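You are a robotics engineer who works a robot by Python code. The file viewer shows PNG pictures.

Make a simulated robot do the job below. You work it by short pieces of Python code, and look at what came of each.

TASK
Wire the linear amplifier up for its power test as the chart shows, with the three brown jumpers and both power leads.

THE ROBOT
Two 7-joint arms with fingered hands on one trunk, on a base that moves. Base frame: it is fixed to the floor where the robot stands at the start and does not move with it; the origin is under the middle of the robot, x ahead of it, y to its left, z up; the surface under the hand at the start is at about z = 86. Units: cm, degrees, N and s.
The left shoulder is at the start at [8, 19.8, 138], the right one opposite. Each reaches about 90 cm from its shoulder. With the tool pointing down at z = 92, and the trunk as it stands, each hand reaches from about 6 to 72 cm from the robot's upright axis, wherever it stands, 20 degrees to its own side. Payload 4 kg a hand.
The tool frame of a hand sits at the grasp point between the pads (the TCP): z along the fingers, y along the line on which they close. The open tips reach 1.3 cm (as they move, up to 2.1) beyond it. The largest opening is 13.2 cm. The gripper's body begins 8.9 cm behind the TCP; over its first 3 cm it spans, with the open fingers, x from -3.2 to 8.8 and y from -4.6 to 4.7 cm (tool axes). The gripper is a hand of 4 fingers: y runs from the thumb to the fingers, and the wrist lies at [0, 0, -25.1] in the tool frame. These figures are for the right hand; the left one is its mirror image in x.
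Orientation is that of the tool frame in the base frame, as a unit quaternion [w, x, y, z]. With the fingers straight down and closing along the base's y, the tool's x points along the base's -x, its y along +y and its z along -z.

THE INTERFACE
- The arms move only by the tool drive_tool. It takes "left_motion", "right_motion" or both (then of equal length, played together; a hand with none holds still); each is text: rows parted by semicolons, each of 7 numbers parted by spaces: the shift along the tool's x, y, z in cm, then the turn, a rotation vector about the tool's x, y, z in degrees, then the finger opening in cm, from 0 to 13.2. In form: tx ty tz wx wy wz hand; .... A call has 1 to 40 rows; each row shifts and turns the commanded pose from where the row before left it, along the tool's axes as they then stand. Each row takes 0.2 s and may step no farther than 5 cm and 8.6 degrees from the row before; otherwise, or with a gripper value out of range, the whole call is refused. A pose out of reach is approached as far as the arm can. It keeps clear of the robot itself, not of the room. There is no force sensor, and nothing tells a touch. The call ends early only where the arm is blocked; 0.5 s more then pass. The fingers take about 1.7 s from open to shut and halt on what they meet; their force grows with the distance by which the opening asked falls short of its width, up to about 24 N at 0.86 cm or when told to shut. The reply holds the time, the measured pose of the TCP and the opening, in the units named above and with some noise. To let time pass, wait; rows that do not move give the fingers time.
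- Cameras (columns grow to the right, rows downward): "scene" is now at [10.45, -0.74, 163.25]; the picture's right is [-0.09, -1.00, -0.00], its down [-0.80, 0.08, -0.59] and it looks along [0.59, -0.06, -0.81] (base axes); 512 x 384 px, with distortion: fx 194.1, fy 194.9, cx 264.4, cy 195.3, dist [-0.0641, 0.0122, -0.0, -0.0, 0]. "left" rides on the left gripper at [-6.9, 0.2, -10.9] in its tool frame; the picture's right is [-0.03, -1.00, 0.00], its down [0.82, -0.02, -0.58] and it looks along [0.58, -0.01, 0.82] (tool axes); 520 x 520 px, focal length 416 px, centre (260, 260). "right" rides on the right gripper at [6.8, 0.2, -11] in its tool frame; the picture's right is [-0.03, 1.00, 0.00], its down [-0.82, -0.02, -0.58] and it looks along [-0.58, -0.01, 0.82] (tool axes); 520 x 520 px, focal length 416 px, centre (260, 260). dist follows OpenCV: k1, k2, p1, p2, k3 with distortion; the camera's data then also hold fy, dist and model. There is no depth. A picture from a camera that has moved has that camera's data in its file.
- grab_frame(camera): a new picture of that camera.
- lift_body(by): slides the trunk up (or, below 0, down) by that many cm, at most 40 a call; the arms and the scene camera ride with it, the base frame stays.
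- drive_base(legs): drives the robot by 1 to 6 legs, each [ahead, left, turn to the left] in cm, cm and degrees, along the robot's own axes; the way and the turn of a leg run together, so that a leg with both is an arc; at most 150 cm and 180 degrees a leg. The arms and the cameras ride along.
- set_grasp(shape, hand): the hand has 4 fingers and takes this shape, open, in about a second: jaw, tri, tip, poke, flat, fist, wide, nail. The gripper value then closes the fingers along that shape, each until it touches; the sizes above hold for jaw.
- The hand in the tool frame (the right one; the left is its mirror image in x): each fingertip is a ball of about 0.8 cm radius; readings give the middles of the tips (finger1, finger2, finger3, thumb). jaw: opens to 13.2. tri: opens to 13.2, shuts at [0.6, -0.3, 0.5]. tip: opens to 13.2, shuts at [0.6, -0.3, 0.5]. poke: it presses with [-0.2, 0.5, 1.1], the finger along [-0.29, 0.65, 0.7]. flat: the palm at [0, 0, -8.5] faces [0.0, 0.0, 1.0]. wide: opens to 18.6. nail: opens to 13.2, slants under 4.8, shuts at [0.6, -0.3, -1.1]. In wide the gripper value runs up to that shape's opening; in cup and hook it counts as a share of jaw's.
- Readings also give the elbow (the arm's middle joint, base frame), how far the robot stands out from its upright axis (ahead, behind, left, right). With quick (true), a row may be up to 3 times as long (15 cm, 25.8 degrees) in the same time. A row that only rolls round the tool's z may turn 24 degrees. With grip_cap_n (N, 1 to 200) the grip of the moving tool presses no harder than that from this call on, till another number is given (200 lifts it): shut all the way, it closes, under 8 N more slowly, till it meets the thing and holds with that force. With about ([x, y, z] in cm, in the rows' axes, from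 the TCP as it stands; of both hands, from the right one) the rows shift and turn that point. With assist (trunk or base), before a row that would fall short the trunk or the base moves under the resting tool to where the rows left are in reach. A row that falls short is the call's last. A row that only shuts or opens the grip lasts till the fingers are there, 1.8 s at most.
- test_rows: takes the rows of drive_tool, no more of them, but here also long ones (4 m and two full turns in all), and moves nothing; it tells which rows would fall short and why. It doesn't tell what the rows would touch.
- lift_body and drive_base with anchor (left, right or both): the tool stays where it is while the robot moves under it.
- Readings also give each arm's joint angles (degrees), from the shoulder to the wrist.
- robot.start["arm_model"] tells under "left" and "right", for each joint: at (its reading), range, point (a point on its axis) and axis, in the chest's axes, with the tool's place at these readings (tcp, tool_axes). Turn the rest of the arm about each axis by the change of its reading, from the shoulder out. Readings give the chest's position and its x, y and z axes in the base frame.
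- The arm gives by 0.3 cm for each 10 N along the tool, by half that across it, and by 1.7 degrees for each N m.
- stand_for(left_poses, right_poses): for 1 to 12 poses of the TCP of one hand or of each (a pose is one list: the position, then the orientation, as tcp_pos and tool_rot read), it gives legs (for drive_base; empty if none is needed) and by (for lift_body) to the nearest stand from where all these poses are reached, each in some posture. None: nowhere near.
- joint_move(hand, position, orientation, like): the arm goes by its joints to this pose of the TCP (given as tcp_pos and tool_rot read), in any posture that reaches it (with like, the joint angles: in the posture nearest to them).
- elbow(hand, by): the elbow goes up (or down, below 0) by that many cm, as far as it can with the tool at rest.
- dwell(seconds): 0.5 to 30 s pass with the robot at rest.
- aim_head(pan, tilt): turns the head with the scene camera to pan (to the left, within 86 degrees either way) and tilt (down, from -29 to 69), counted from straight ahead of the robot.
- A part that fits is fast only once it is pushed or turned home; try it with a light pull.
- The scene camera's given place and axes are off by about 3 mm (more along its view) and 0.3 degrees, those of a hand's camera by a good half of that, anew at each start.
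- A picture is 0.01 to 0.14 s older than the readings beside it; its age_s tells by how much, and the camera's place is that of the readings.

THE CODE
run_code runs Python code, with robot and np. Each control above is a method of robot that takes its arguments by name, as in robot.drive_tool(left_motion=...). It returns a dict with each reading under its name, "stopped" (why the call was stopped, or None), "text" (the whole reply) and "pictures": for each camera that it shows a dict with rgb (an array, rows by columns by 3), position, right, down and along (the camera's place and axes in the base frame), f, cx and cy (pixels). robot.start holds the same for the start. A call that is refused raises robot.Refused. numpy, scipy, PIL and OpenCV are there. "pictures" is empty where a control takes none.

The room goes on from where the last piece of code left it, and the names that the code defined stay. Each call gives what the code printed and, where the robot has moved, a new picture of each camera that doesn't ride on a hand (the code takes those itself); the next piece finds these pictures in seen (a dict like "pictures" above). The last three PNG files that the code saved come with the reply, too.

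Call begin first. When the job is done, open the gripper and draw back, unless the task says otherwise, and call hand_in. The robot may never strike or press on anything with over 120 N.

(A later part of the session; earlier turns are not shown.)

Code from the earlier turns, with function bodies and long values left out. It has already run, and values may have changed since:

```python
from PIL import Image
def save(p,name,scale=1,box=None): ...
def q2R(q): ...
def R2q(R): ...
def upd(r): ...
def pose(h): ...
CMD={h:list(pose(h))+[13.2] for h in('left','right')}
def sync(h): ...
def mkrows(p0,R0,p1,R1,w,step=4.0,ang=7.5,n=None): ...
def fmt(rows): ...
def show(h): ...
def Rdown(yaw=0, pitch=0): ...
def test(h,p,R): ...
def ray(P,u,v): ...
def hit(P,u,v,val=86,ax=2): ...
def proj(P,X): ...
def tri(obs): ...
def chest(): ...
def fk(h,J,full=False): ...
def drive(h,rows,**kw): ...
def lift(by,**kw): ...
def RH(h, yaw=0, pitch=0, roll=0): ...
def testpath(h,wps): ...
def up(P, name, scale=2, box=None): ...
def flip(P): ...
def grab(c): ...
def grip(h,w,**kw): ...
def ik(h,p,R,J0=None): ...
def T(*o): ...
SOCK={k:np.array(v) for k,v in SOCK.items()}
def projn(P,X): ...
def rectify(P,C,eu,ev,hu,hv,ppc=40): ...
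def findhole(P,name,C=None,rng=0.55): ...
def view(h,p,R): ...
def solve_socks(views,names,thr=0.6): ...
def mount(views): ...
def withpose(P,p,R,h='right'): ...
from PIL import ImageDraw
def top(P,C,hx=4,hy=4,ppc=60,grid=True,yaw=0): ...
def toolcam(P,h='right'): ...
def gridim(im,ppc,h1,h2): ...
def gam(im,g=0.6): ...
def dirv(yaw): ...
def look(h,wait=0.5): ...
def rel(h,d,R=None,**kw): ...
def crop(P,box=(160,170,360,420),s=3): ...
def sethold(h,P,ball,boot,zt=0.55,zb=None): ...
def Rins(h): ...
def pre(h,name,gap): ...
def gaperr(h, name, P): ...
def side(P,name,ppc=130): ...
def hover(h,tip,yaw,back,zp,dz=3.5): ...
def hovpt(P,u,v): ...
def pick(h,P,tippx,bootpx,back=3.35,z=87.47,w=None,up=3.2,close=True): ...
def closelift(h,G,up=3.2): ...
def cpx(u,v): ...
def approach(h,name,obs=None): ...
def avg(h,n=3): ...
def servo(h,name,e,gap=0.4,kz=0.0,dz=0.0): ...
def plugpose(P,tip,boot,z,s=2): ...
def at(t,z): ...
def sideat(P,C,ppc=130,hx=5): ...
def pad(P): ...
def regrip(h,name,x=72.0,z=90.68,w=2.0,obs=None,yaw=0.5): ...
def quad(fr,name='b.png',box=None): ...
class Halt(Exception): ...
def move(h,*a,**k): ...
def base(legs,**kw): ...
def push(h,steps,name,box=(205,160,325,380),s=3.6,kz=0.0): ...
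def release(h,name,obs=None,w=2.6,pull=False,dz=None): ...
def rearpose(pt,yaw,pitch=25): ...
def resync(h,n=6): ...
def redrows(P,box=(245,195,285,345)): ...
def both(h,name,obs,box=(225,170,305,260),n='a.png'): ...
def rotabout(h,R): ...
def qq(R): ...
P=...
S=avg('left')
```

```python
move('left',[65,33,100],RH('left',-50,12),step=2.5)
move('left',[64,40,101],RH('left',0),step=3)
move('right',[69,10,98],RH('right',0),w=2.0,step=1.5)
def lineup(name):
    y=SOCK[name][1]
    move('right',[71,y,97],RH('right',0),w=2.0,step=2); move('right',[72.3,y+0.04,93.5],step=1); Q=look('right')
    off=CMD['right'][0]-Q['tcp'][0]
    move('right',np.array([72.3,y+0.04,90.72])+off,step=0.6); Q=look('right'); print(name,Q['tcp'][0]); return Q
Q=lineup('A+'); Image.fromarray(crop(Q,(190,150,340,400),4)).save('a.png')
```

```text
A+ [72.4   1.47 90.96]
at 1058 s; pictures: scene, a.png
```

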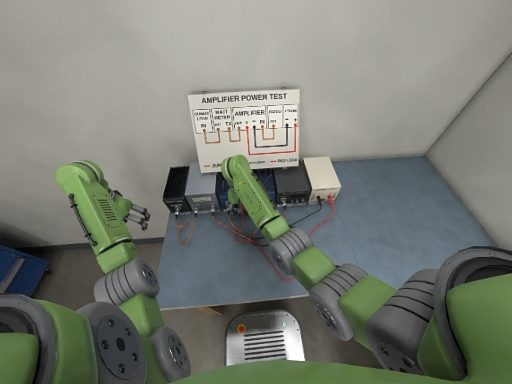

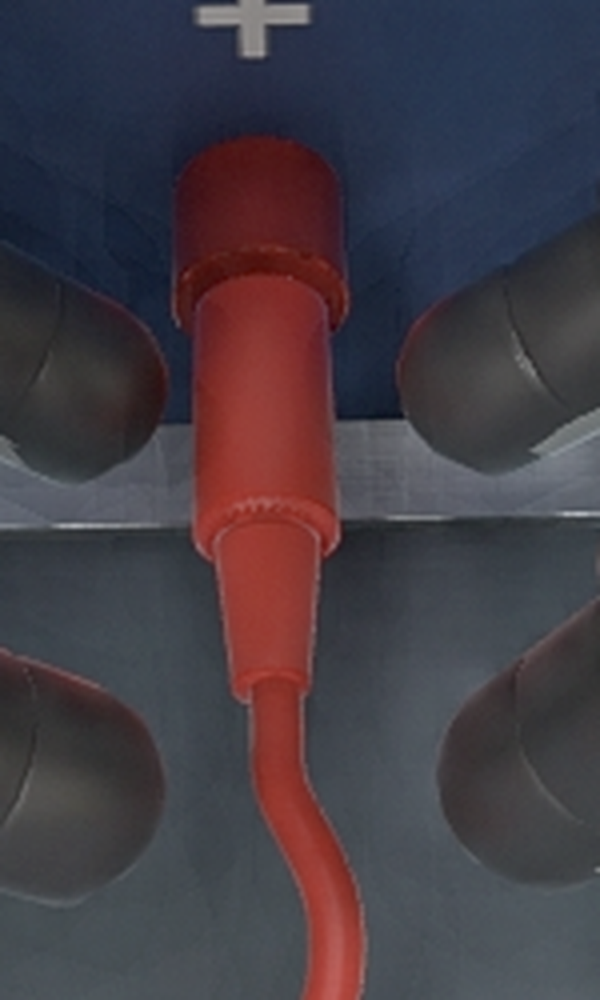

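```python
def pulltest(name,adj=(0,0,0)):
    rel('right',adj,step=0.2); p=CMD['right'][0].copy(); A=look('right')
    grip('right',0,grip_cap_n=2); B=look('right')
    rel('right',[-0.5,0,0],step=0.15,tol=2); C=look('right')
    grip('right',2.0,grip_cap_n=200); move('right',p,step=0.3); D=look('right')
    print(name,[q['tcp'][0] for q in (A,B,C,D)])
    return np.hstack([crop(q,(205,170,325,380),3.7) for q in (A,B,C,D)])
Image.fromarray(pulltest('A+',(0.1,0.14,-0.2))).save('a.png')
rel('right',[-0.5,0,5],step=1.2)
Q=lineup('A-'); Image.fromarray(crop(Q,(190,150,340,400),4)).save('b.png')
```

```text
A+ [array([72.47,  1.53, 90.81]), array([72.47,  1.54, 90.8 ]), array([72.31,  1.61, 90.64]), array([72.5 ,  1.61, 90.63])]
A- [72.22 -3.59 90.68]
at 1072 s; pictures: scene, a.png, b.png
```

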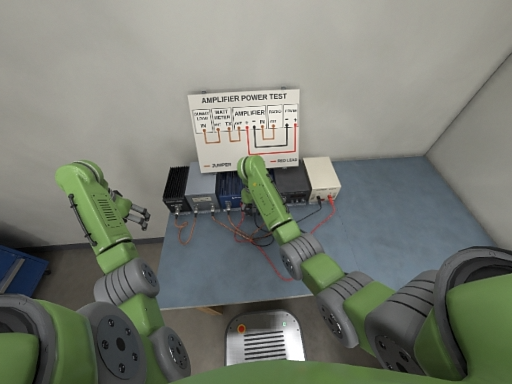

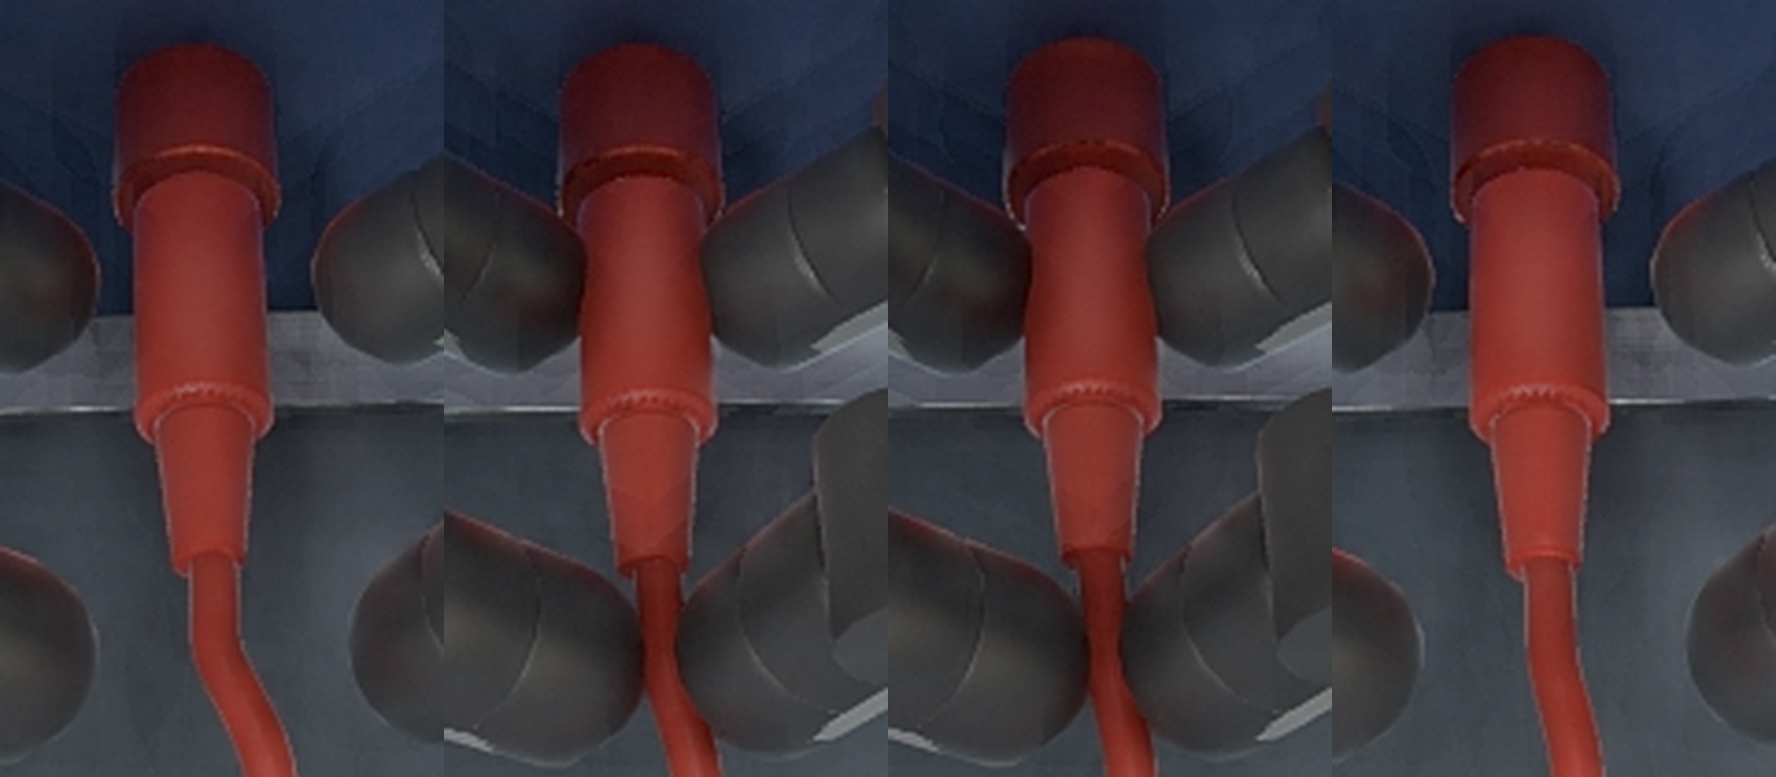

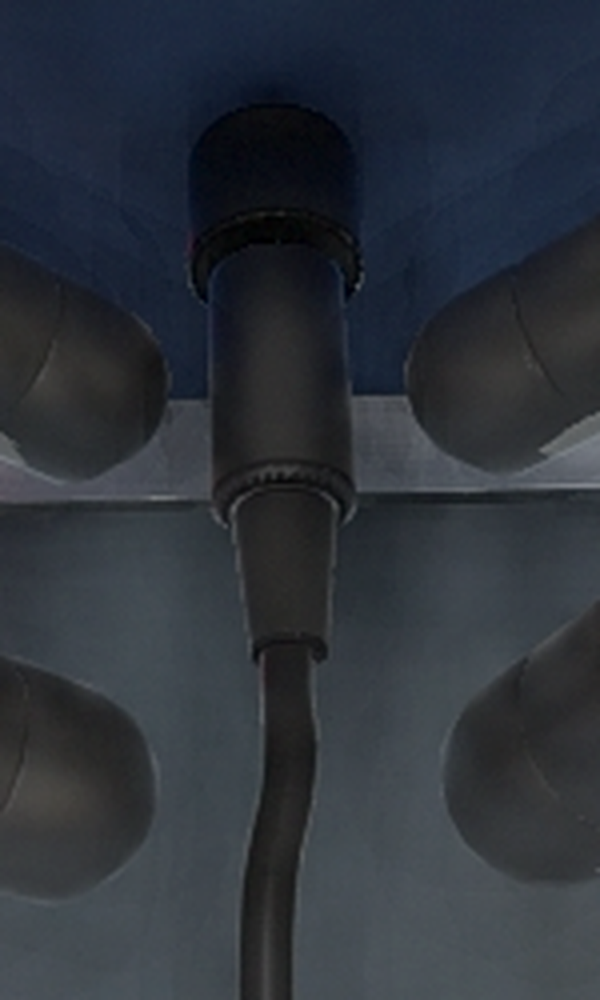

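```python
Image.fromarray(gam(pulltest('A-',(0.25,0.03,0.03)),0.7)).save('a.png')
rel('right',[-0.5,0,5],step=1.2); move('right',[68,-10,100],RH('right',0),step=2); move('right',[68,-30,100],step=3)
Q=lineup('P-'); Image.fromarray(crop(Q,(190,150,340,400),4)).save('b.png')
```

```text
A- [array([72.42, -3.61, 90.79]), array([72.42, -3.62, 90.81]), array([72.21, -3.63, 90.75]), array([72.38, -3.51, 90.69])]
P- [ 72.21 -32.6   90.9 ]
at 1089 s; pictures: scene, a.png, b.png
```

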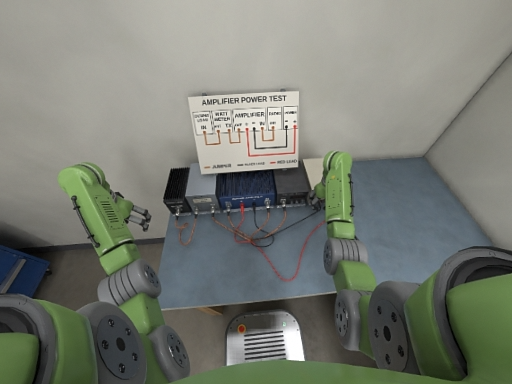

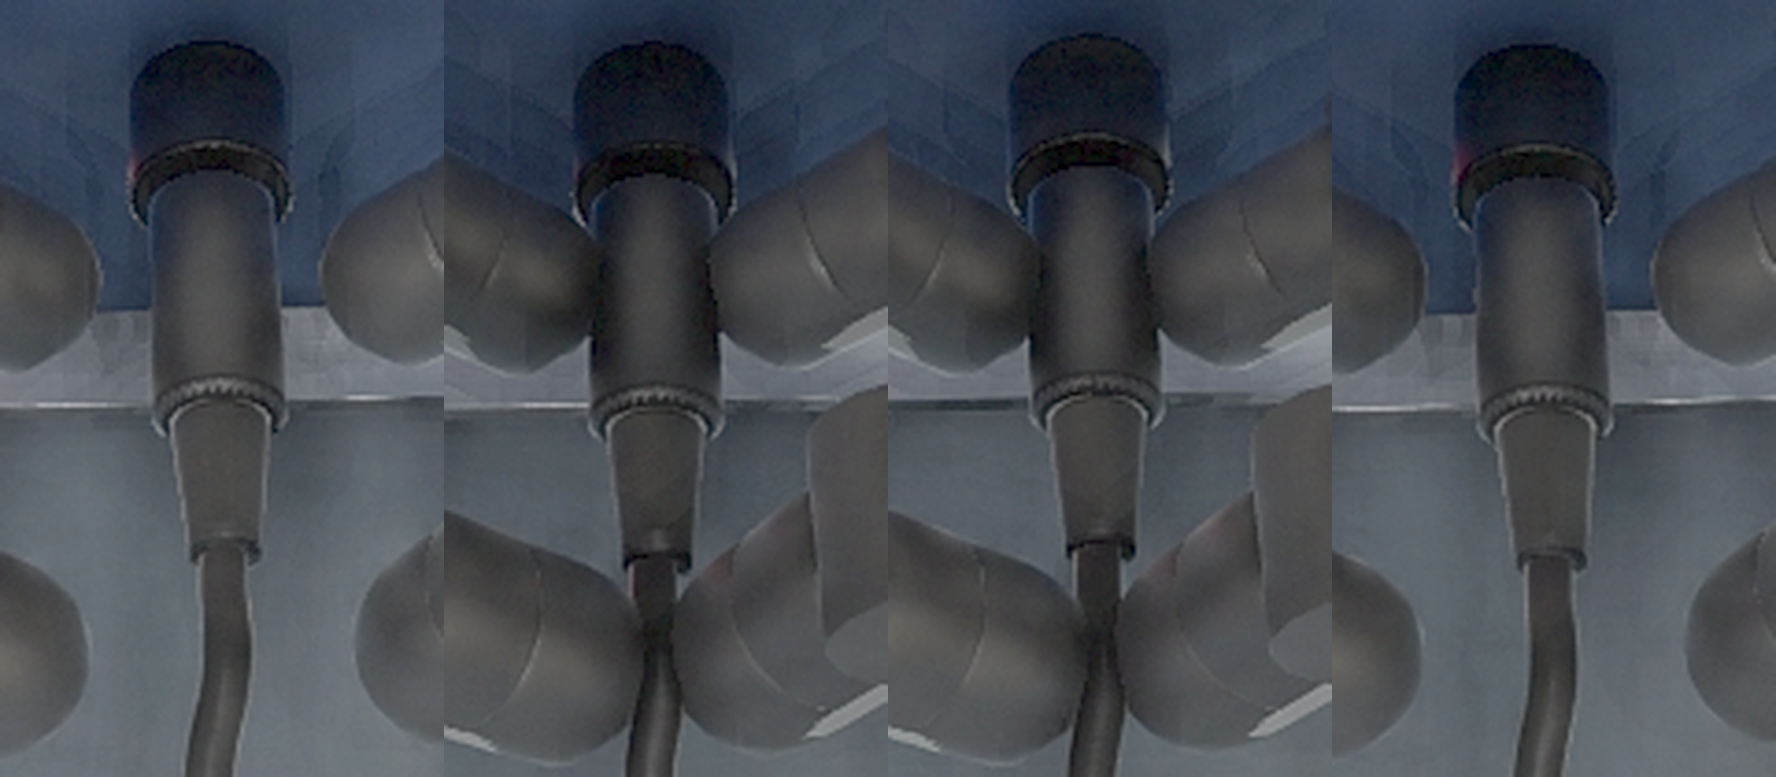

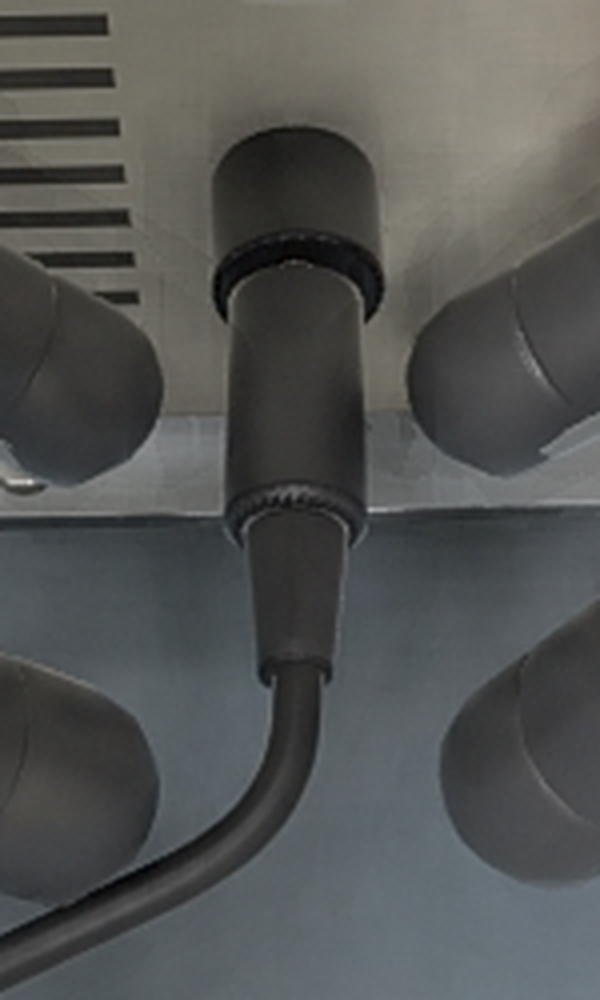

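```python
Image.fromarray(gam(pulltest('P-',(0.3,-0.06,-0.08)),0.7)).save('a.png')
rel('right',[0,0,5],step=1.2)
Q=lineup('P+'); Image.fromarray(crop(Q,(190,150,340,400),4)).save('b.png')
```

```text
P- [array([ 72.42, -32.64,  90.75]), array([ 72.42, -32.64,  90.74]), array([ 72.24, -32.73,  90.73]), array([ 72.37, -32.8 ,  90.64])]
P+ [ 72.11 -37.81  90.64]
at 1102 s; pictures: scene, a.png, b.png
```

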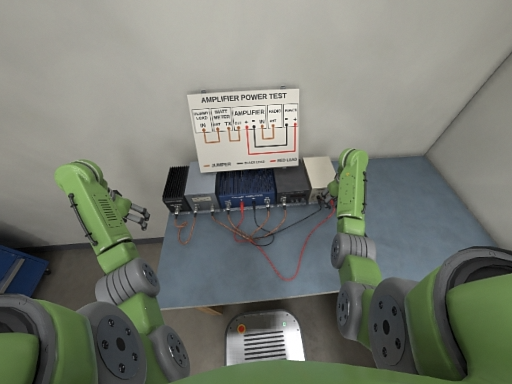

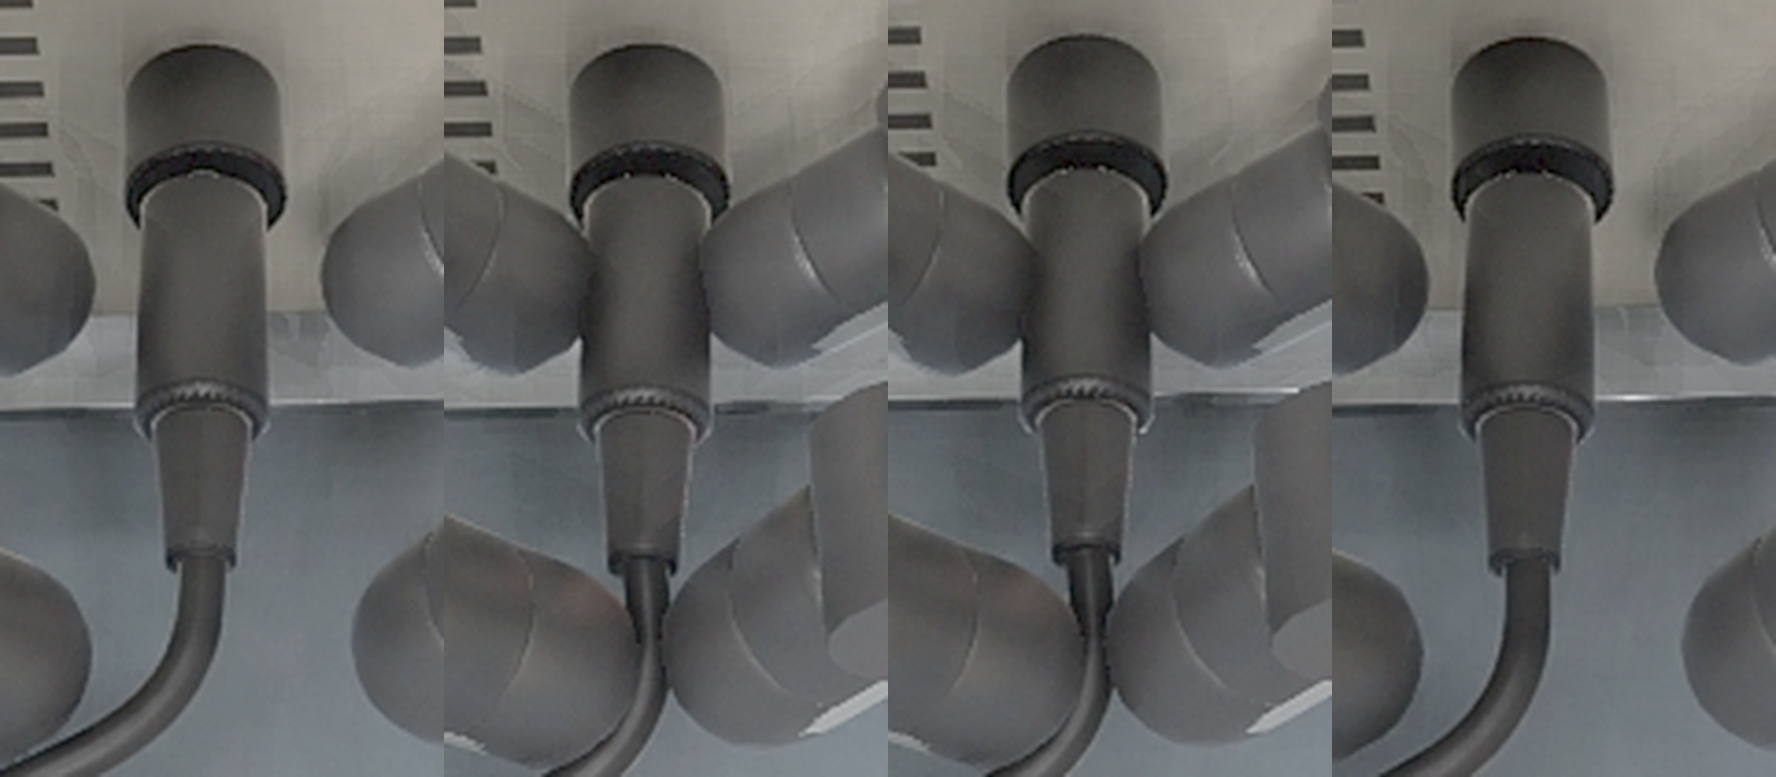

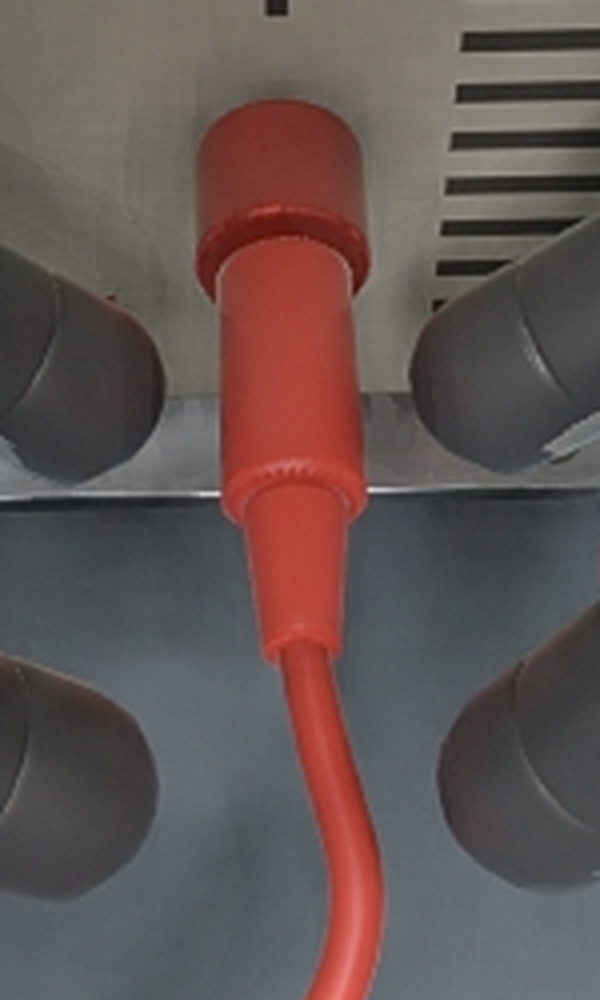

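```python
def depthpic(P,name):
    # top view of post and plug, rectified on the plug's axis height
    C=SOCK[name]+np.array([-1.5,0,0]); return gam(rectify(P,C,[0,-1,0],[-1,0,0],1.5,3.6,110),0.7)
def repush(name,d=0.65,cap=14,w=2.0):
    p=CMD['right'][0].copy(); A=look('right')
    grip('right',0,grip_cap_n=6); grip('right',0,grip_cap_n=cap)
    rel('right',[d,0,0.05],step=0.15,tol=2); B=look('right')
    move('right',p+[0.15,0,0],step=0.2,tol=2); grip('right',w,grip_cap_n=200); move('right',p,step=0.3); C=look('right')
    print(name,[q['tcp'][0] for q in (A,B,C)]); return A,B,C
Image.fromarray(pulltest('P+',(0.3,0.0,0.1))).save('a.png')
A,B,C=repush('P+')
Image.fromarray(np.hstack([crop(q,(205,170,325,380),4.5) for q in (A,B,C)])).save('b.png')
```

```text
err [-0.14  0.02 -0.54] 0.3
P+ [array([ 72.44, -37.9 ,  90.81]), array([ 72.45, -37.9 ,  90.8 ]), array([ 72.24, -37.83,  90.73]), array([ 72.5 , -37.75,  90.61])]
P+ [array([ 72.49, -37.75,  90.63]), array([ 72.62, -37.97,  90.64]), array([ 72.54, -37.81,  90.85])]
at 1115 s; pictures: scene, a.png, b.png
```

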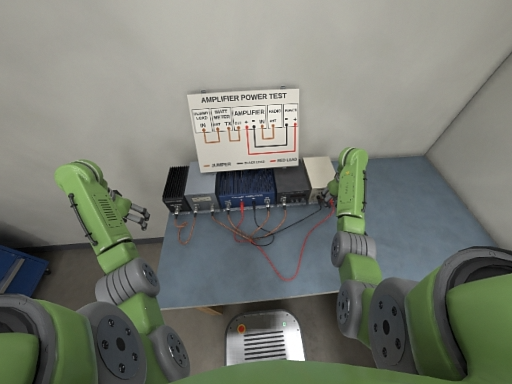

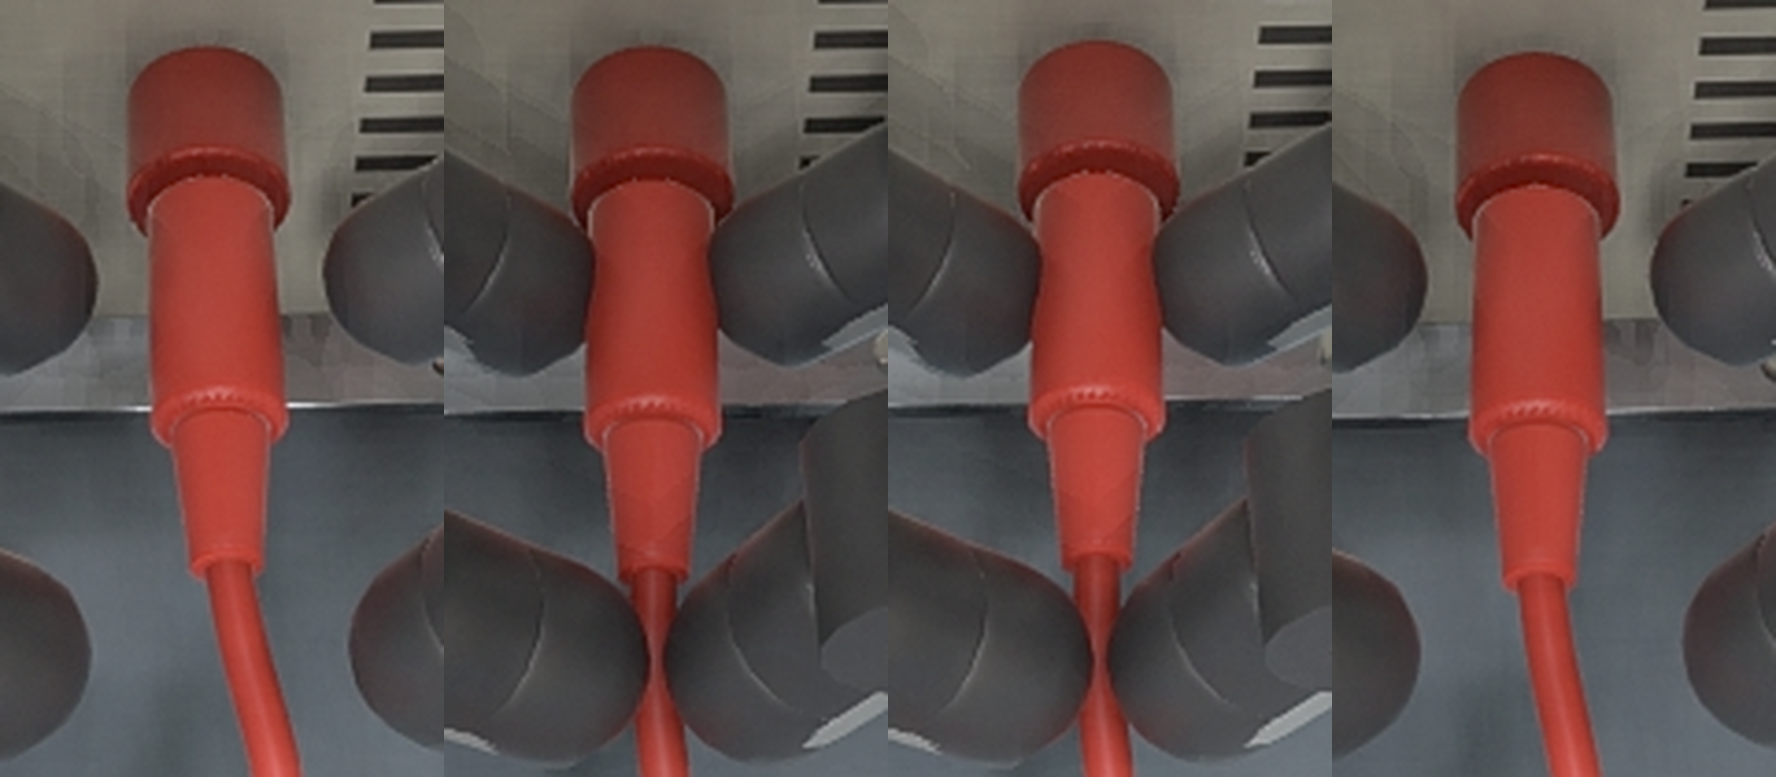

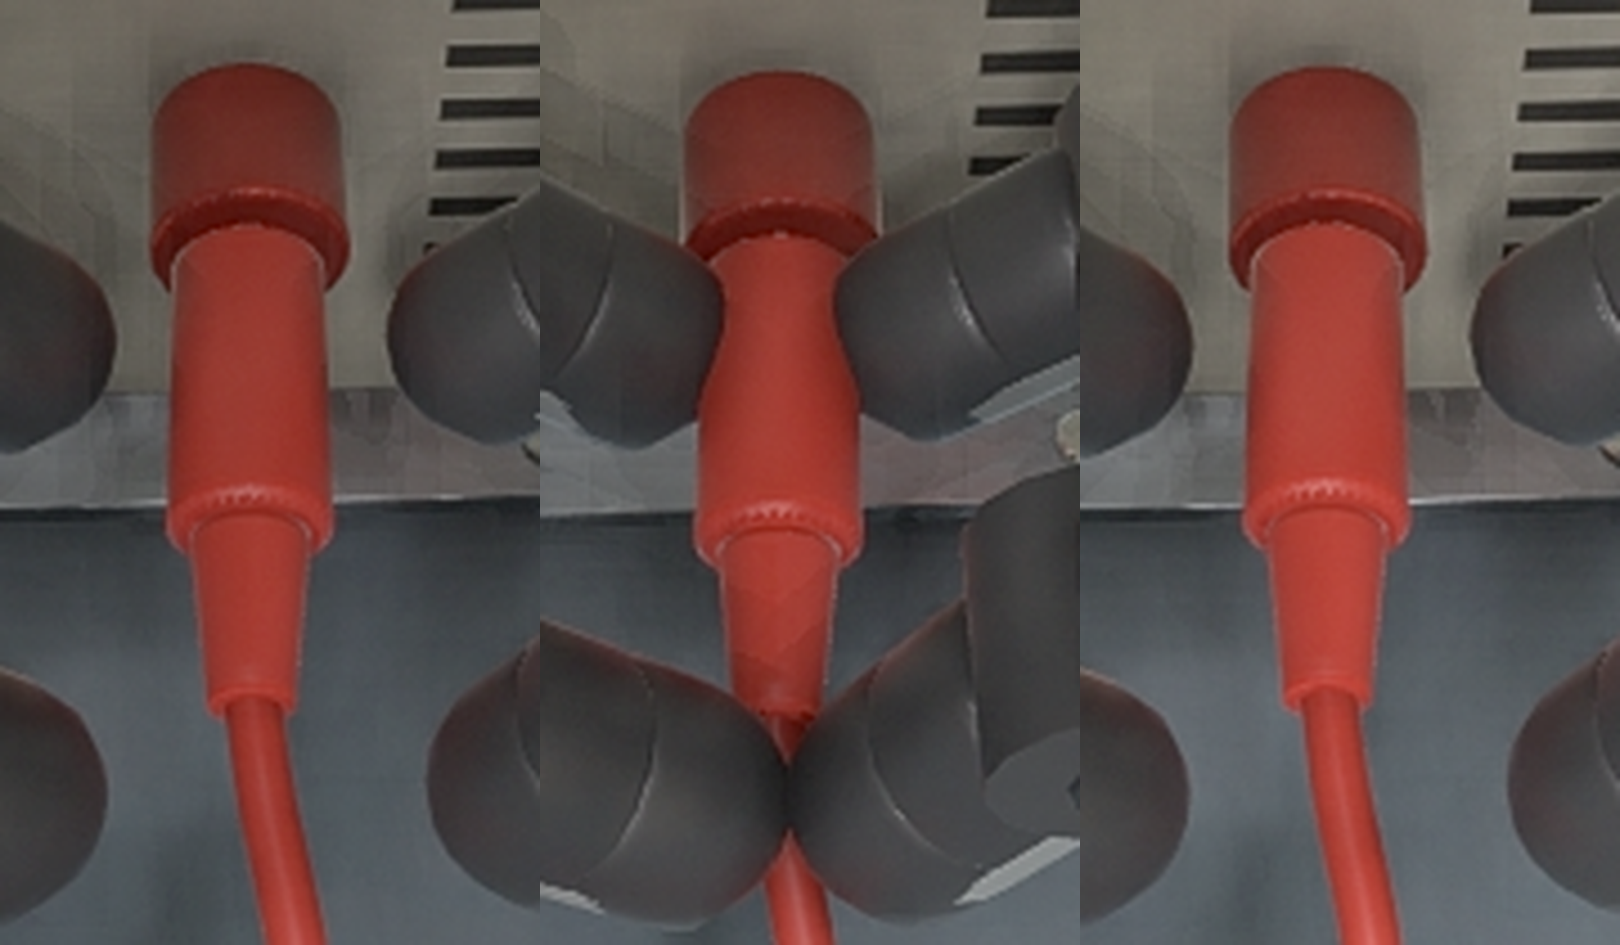

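```python
rel('right',[0,0,5],step=1.2); grip('right',4.0)
SV={}
for n in ['P+','P-','ANT','IN','A-','A+','OUT']:
    move('right',[71,SOCK[n][1],97.5],RH('right',0),w=4.0,step=2.5); SV[n]=avg('right')
move('right',[64,-5,101],RH('right',0),step=2.5); move('right',[62,-35,103],RH('right',0),step=3.5)
for n in ['DUM','WANT','TX']:
    move('left',[71,SOCK[n][1],97.5],RH('left',0),w=4.0,step=2.5); SV[n]=avg('left')
move('left',[64,20,101],step=2.5); move('left',[62,40,103],step=3)
def strip(names):
    ims=[]
    for n in names:
        im=Image.fromarray(depthpic(SV[n],n)); d=ImageDraw.Draw(im); d.text((5,5),n,fill=(255,255,0))
        for k in range(8): d.line([0,k*110+11,20,k*110+11],fill=(255,255,0))
        ims.append(np.array(im))
    return np.hstack(ims)
Image.fromarray(strip(['A+','A-','P-','P+'])).save('a.png'); Image.fromarray(strip(['DUM','WANT','TX','OUT','IN','ANT'])).save('b.png')
```

```text
err [-0.05 -0.1  -0.49] 0.2
  err [-0.02 -0.5  -0.38] 0.4
at 1153 s; pictures: scene, a.png, b.png
```

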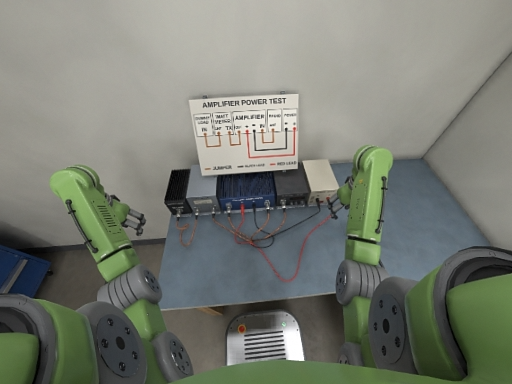

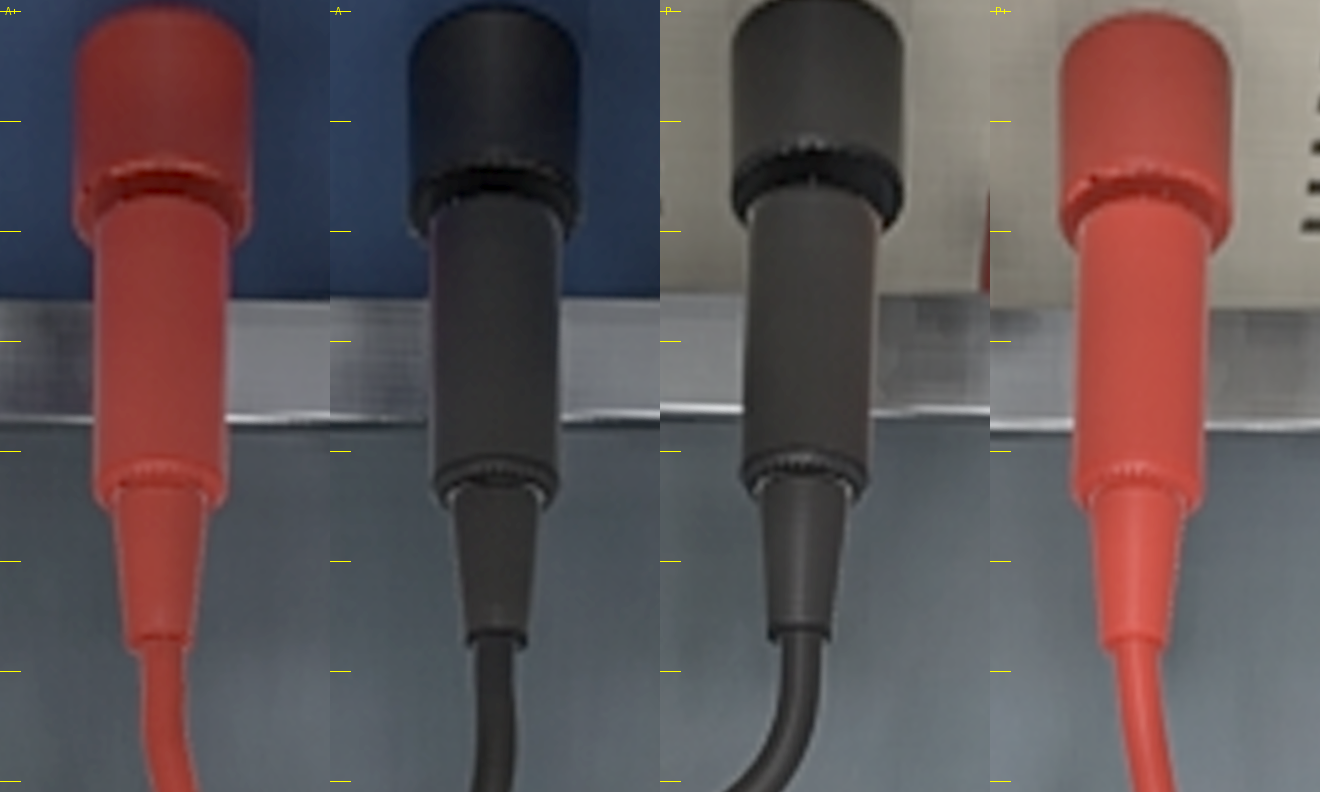

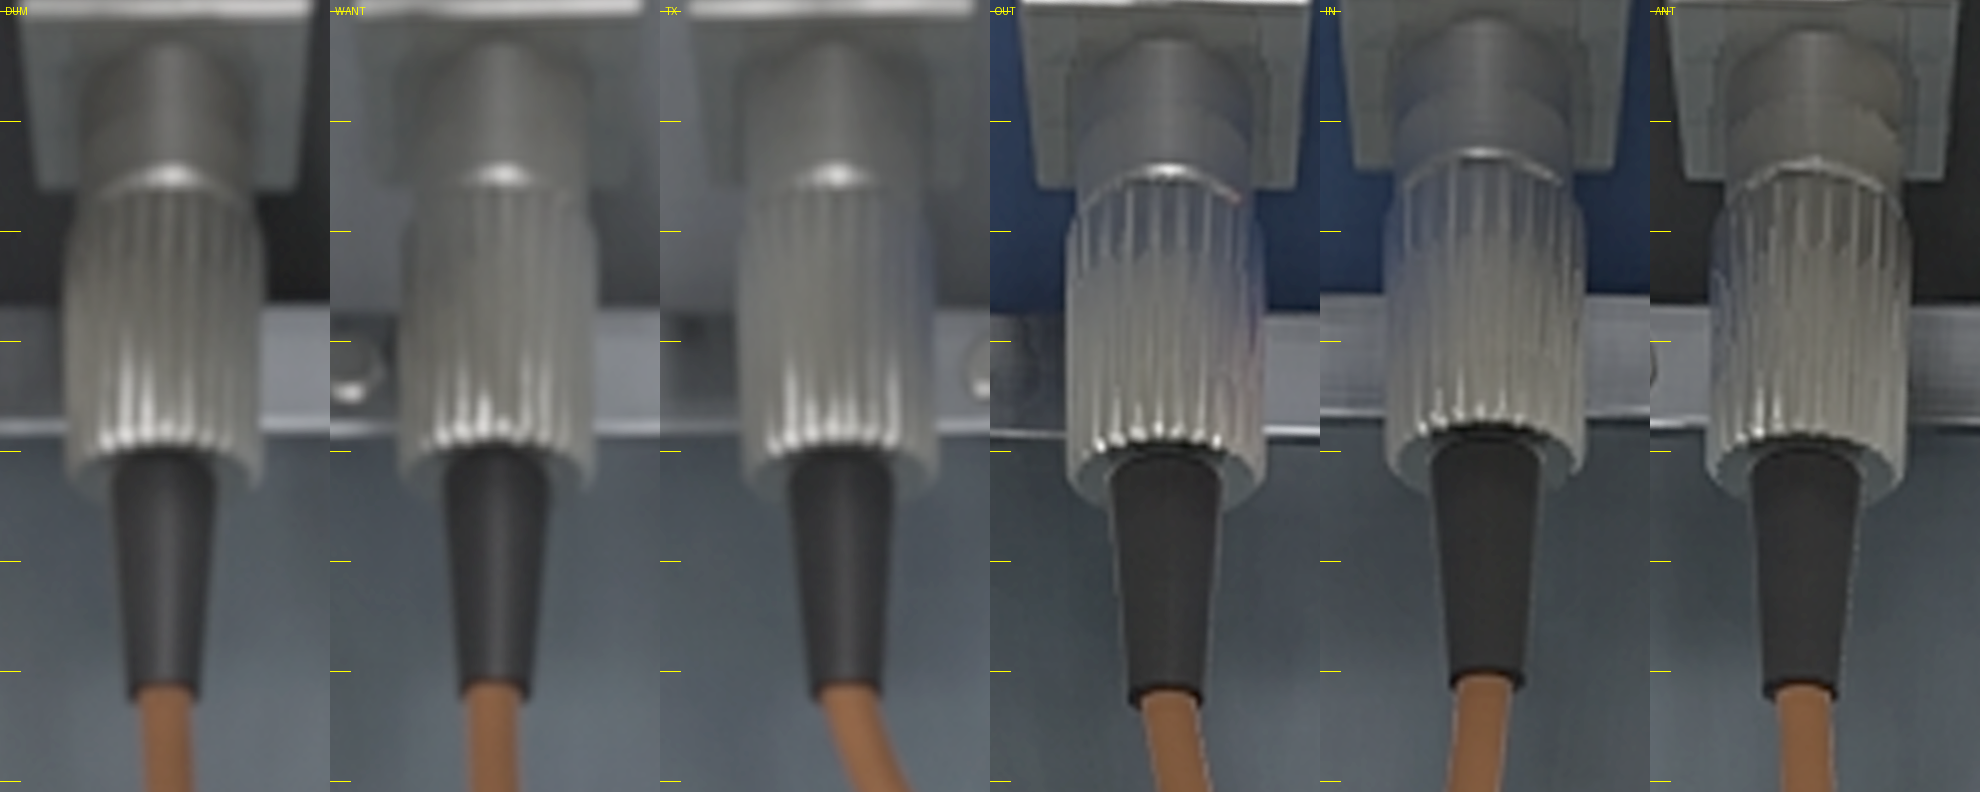

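```python
Q=lineup('P-'); rel('right',np.array([72.45,-32.72,90.72])-Q['tcp'][0],step=0.2)
A,B,C=repush('P-',d=0.75)
Image.fromarray(gam(np.hstack([crop(q,(205,170,325,380),4.5) for q in (A,B,C)]),0.7)).save('a.png')
rel('right',[0,0,5],step=1.2); move('right',[71,SOCK['P-'][1],97.5],w=4.0,step=2); SV['P-']=avg('right')
Image.fromarray(strip(['A+','A-','P-','P+'])).save('b.png')
move('right',[62,-28,102],RH('right',30),step=2.5); move('right',[60,-24,104],RH('right',65,0),w=12,step=2.5); P=look('right'); save(P,'c.png',2)
```

```text
err [-0.27 -0.13 -0.41] 0.4
  err [-0.21 -0.25 -0.43] 0.4
P- [ 72.37 -32.78  90.86]
  err [ 0.04 -0.17 -0.57] 0.4
P- [array([ 72.33, -32.72,  90.65]), array([ 72.59, -32.77,  90.56]), array([ 72.51, -32.75,  90.5 ])]
!! ['right hand out of reach, approached as far as the arm can: row 5 (row 5: joint 3, 6 at its end (1 is at the shoulder); short by 0.6 cm and 4.0 degrees)']
  err [-0.1  -0.62 -0.64] 3.6
Traceback (most recent call last):
  File "code181", line 6, in <module>
    move('right',[62,-28,102],RH('right',30),step=2.5); move('right',[60,-24,104],RH('right',65,0),w=12,step=2.5); P=look('right'); save(P,'c.png',2)
                                                        ~~~~^^^^^^^^^^^^^^^^^^^^^^^^^^^^^^^^^^^^^^^^^^^^^^^^^^^^^
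  File "code82", line 6, in move
    if out.get('stopped') or 'short' in out['text']: raise Halt('halted')
                                                     ^^^^^^^^^^^^^^^^^^^^
Halt: halted
at 1173 s; pictures: scene, a.png, b.png
```

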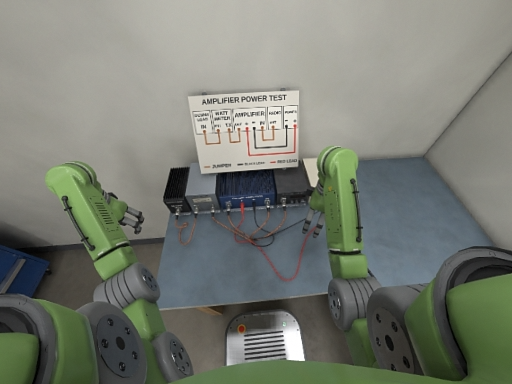

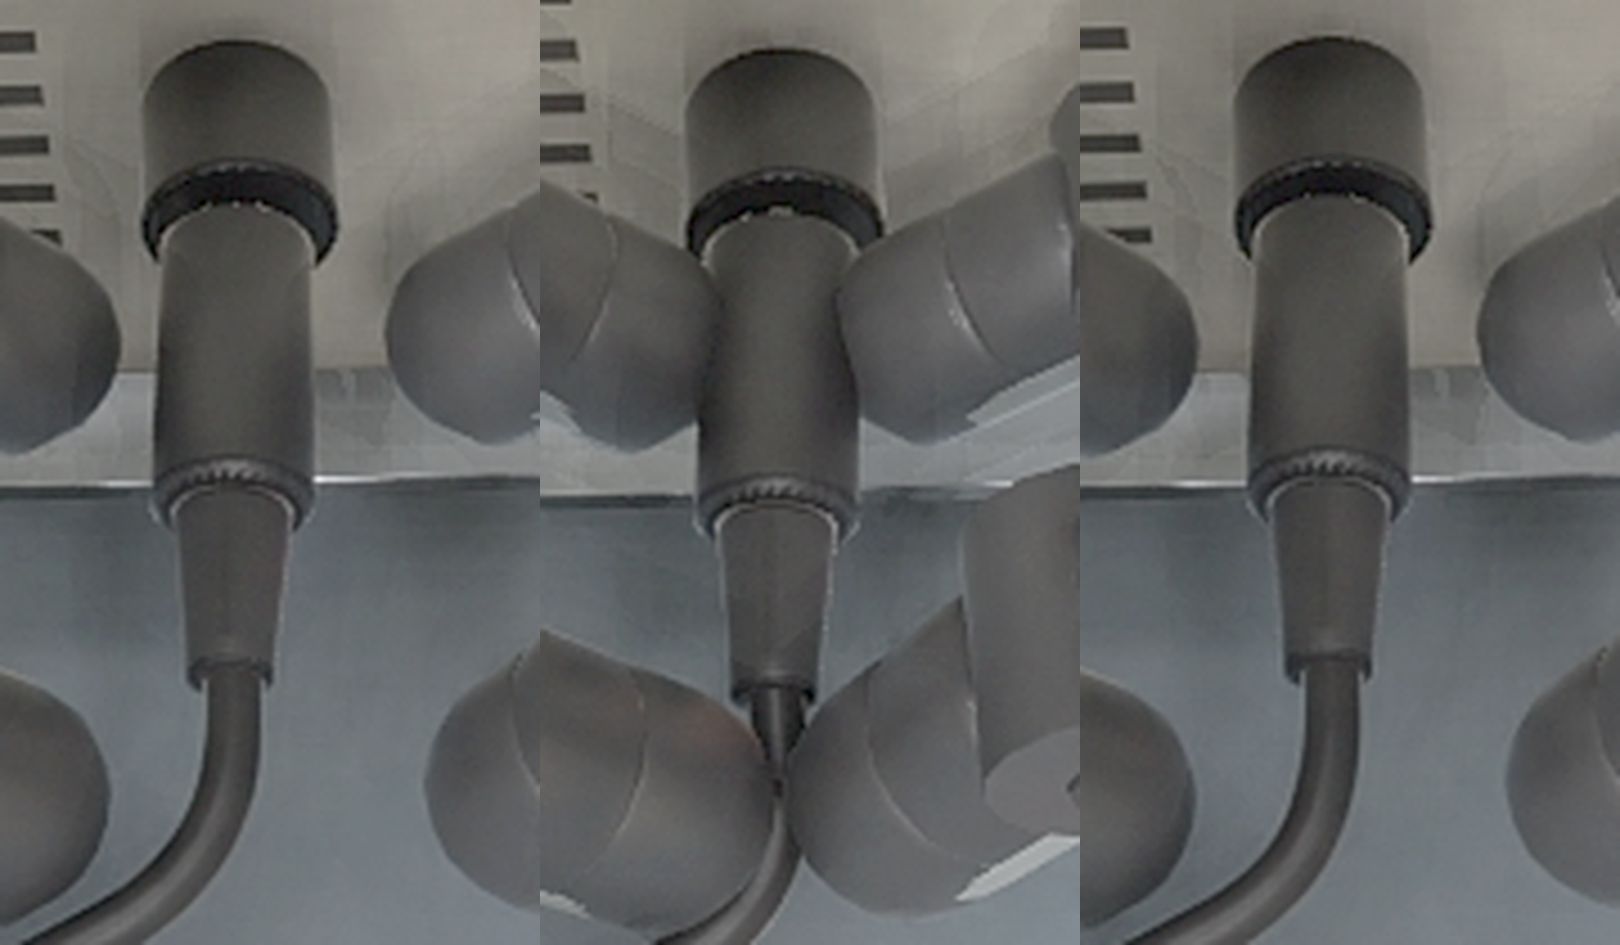

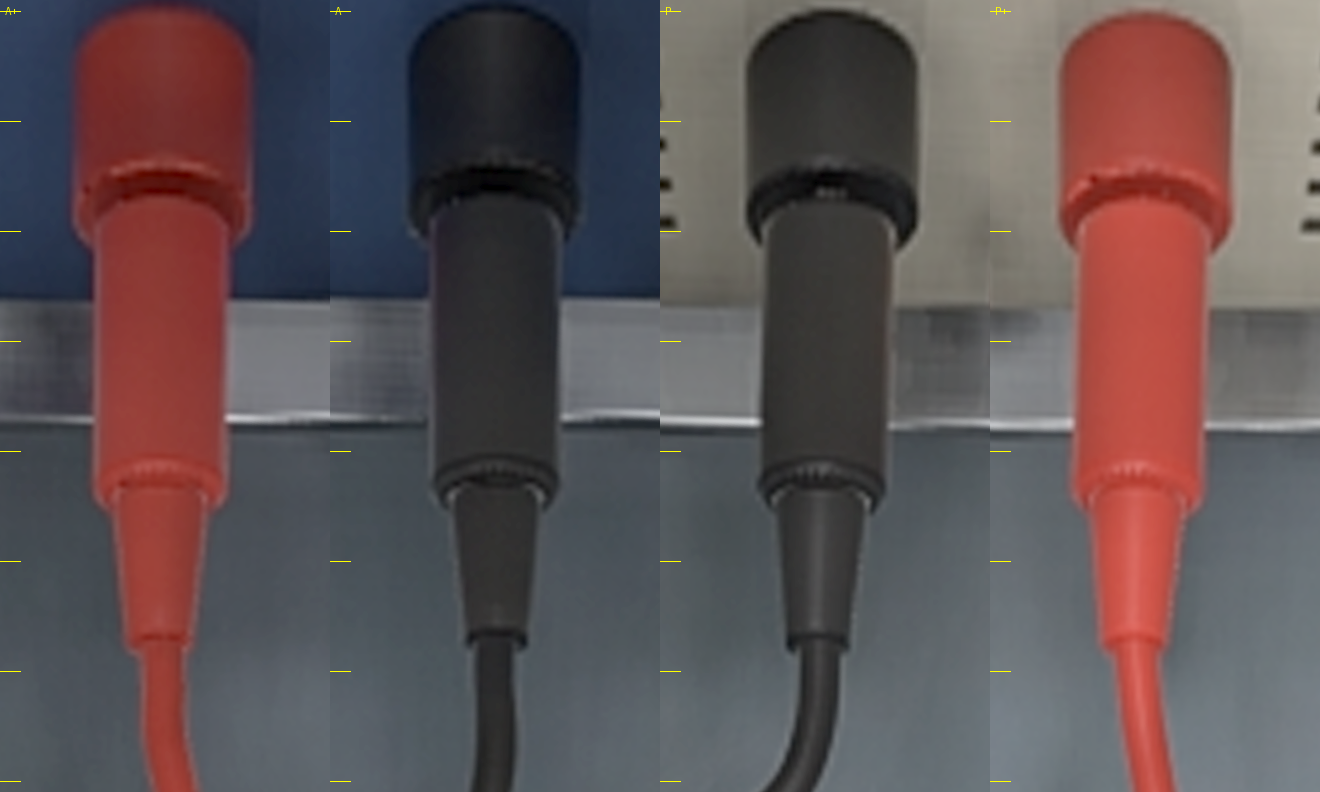

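```python
P=look('right'); save(P,'a.png',2)
move('right',[62,-30,103],RH('right',20),w=12,step=2.5)
if testpath('right',[([60,-46,104],RH('right',0))]): move('right',[60,-46,104],RH('right',0),step=3)
if testpath('left',[([61,43,104],RH('left',0))]): move('left',[61,43,104],RH('left',0),w=12,step=3)
upd(robot.dwell(seconds=10))
S=robot.grab_frame(camera='scene')['pictures']['scene']
Image.fromarray(S['rgb']).crop((150,80,370,310)).resize((1320,1380),Image.LANCZOS).save('b.png'); show('right'); show('left')
```

```text
every row is in reach
every row is in reach
right p [ 60.2  -46.13 103.72] x [-1.   -0.01  0.  ] y [-0.01  1.    0.  ] z [-0.  0. -1.] w 11.94 J [33.6, -12.4, 81.7, 48.5, 106.6, 163.1, -17.4] t 1188.9
left p [ 60.83  42.91 103.91] x [ 1. -0.  0.] y [-0. -1.  0.] z [ 0. -0. -1.] w 11.86 J [36.2, -6.7, 80.2, 42.8, 111.7, 157.7, -14.7] t 1188.9
at 1189 s; pictures: scene, a.png, b.png
```

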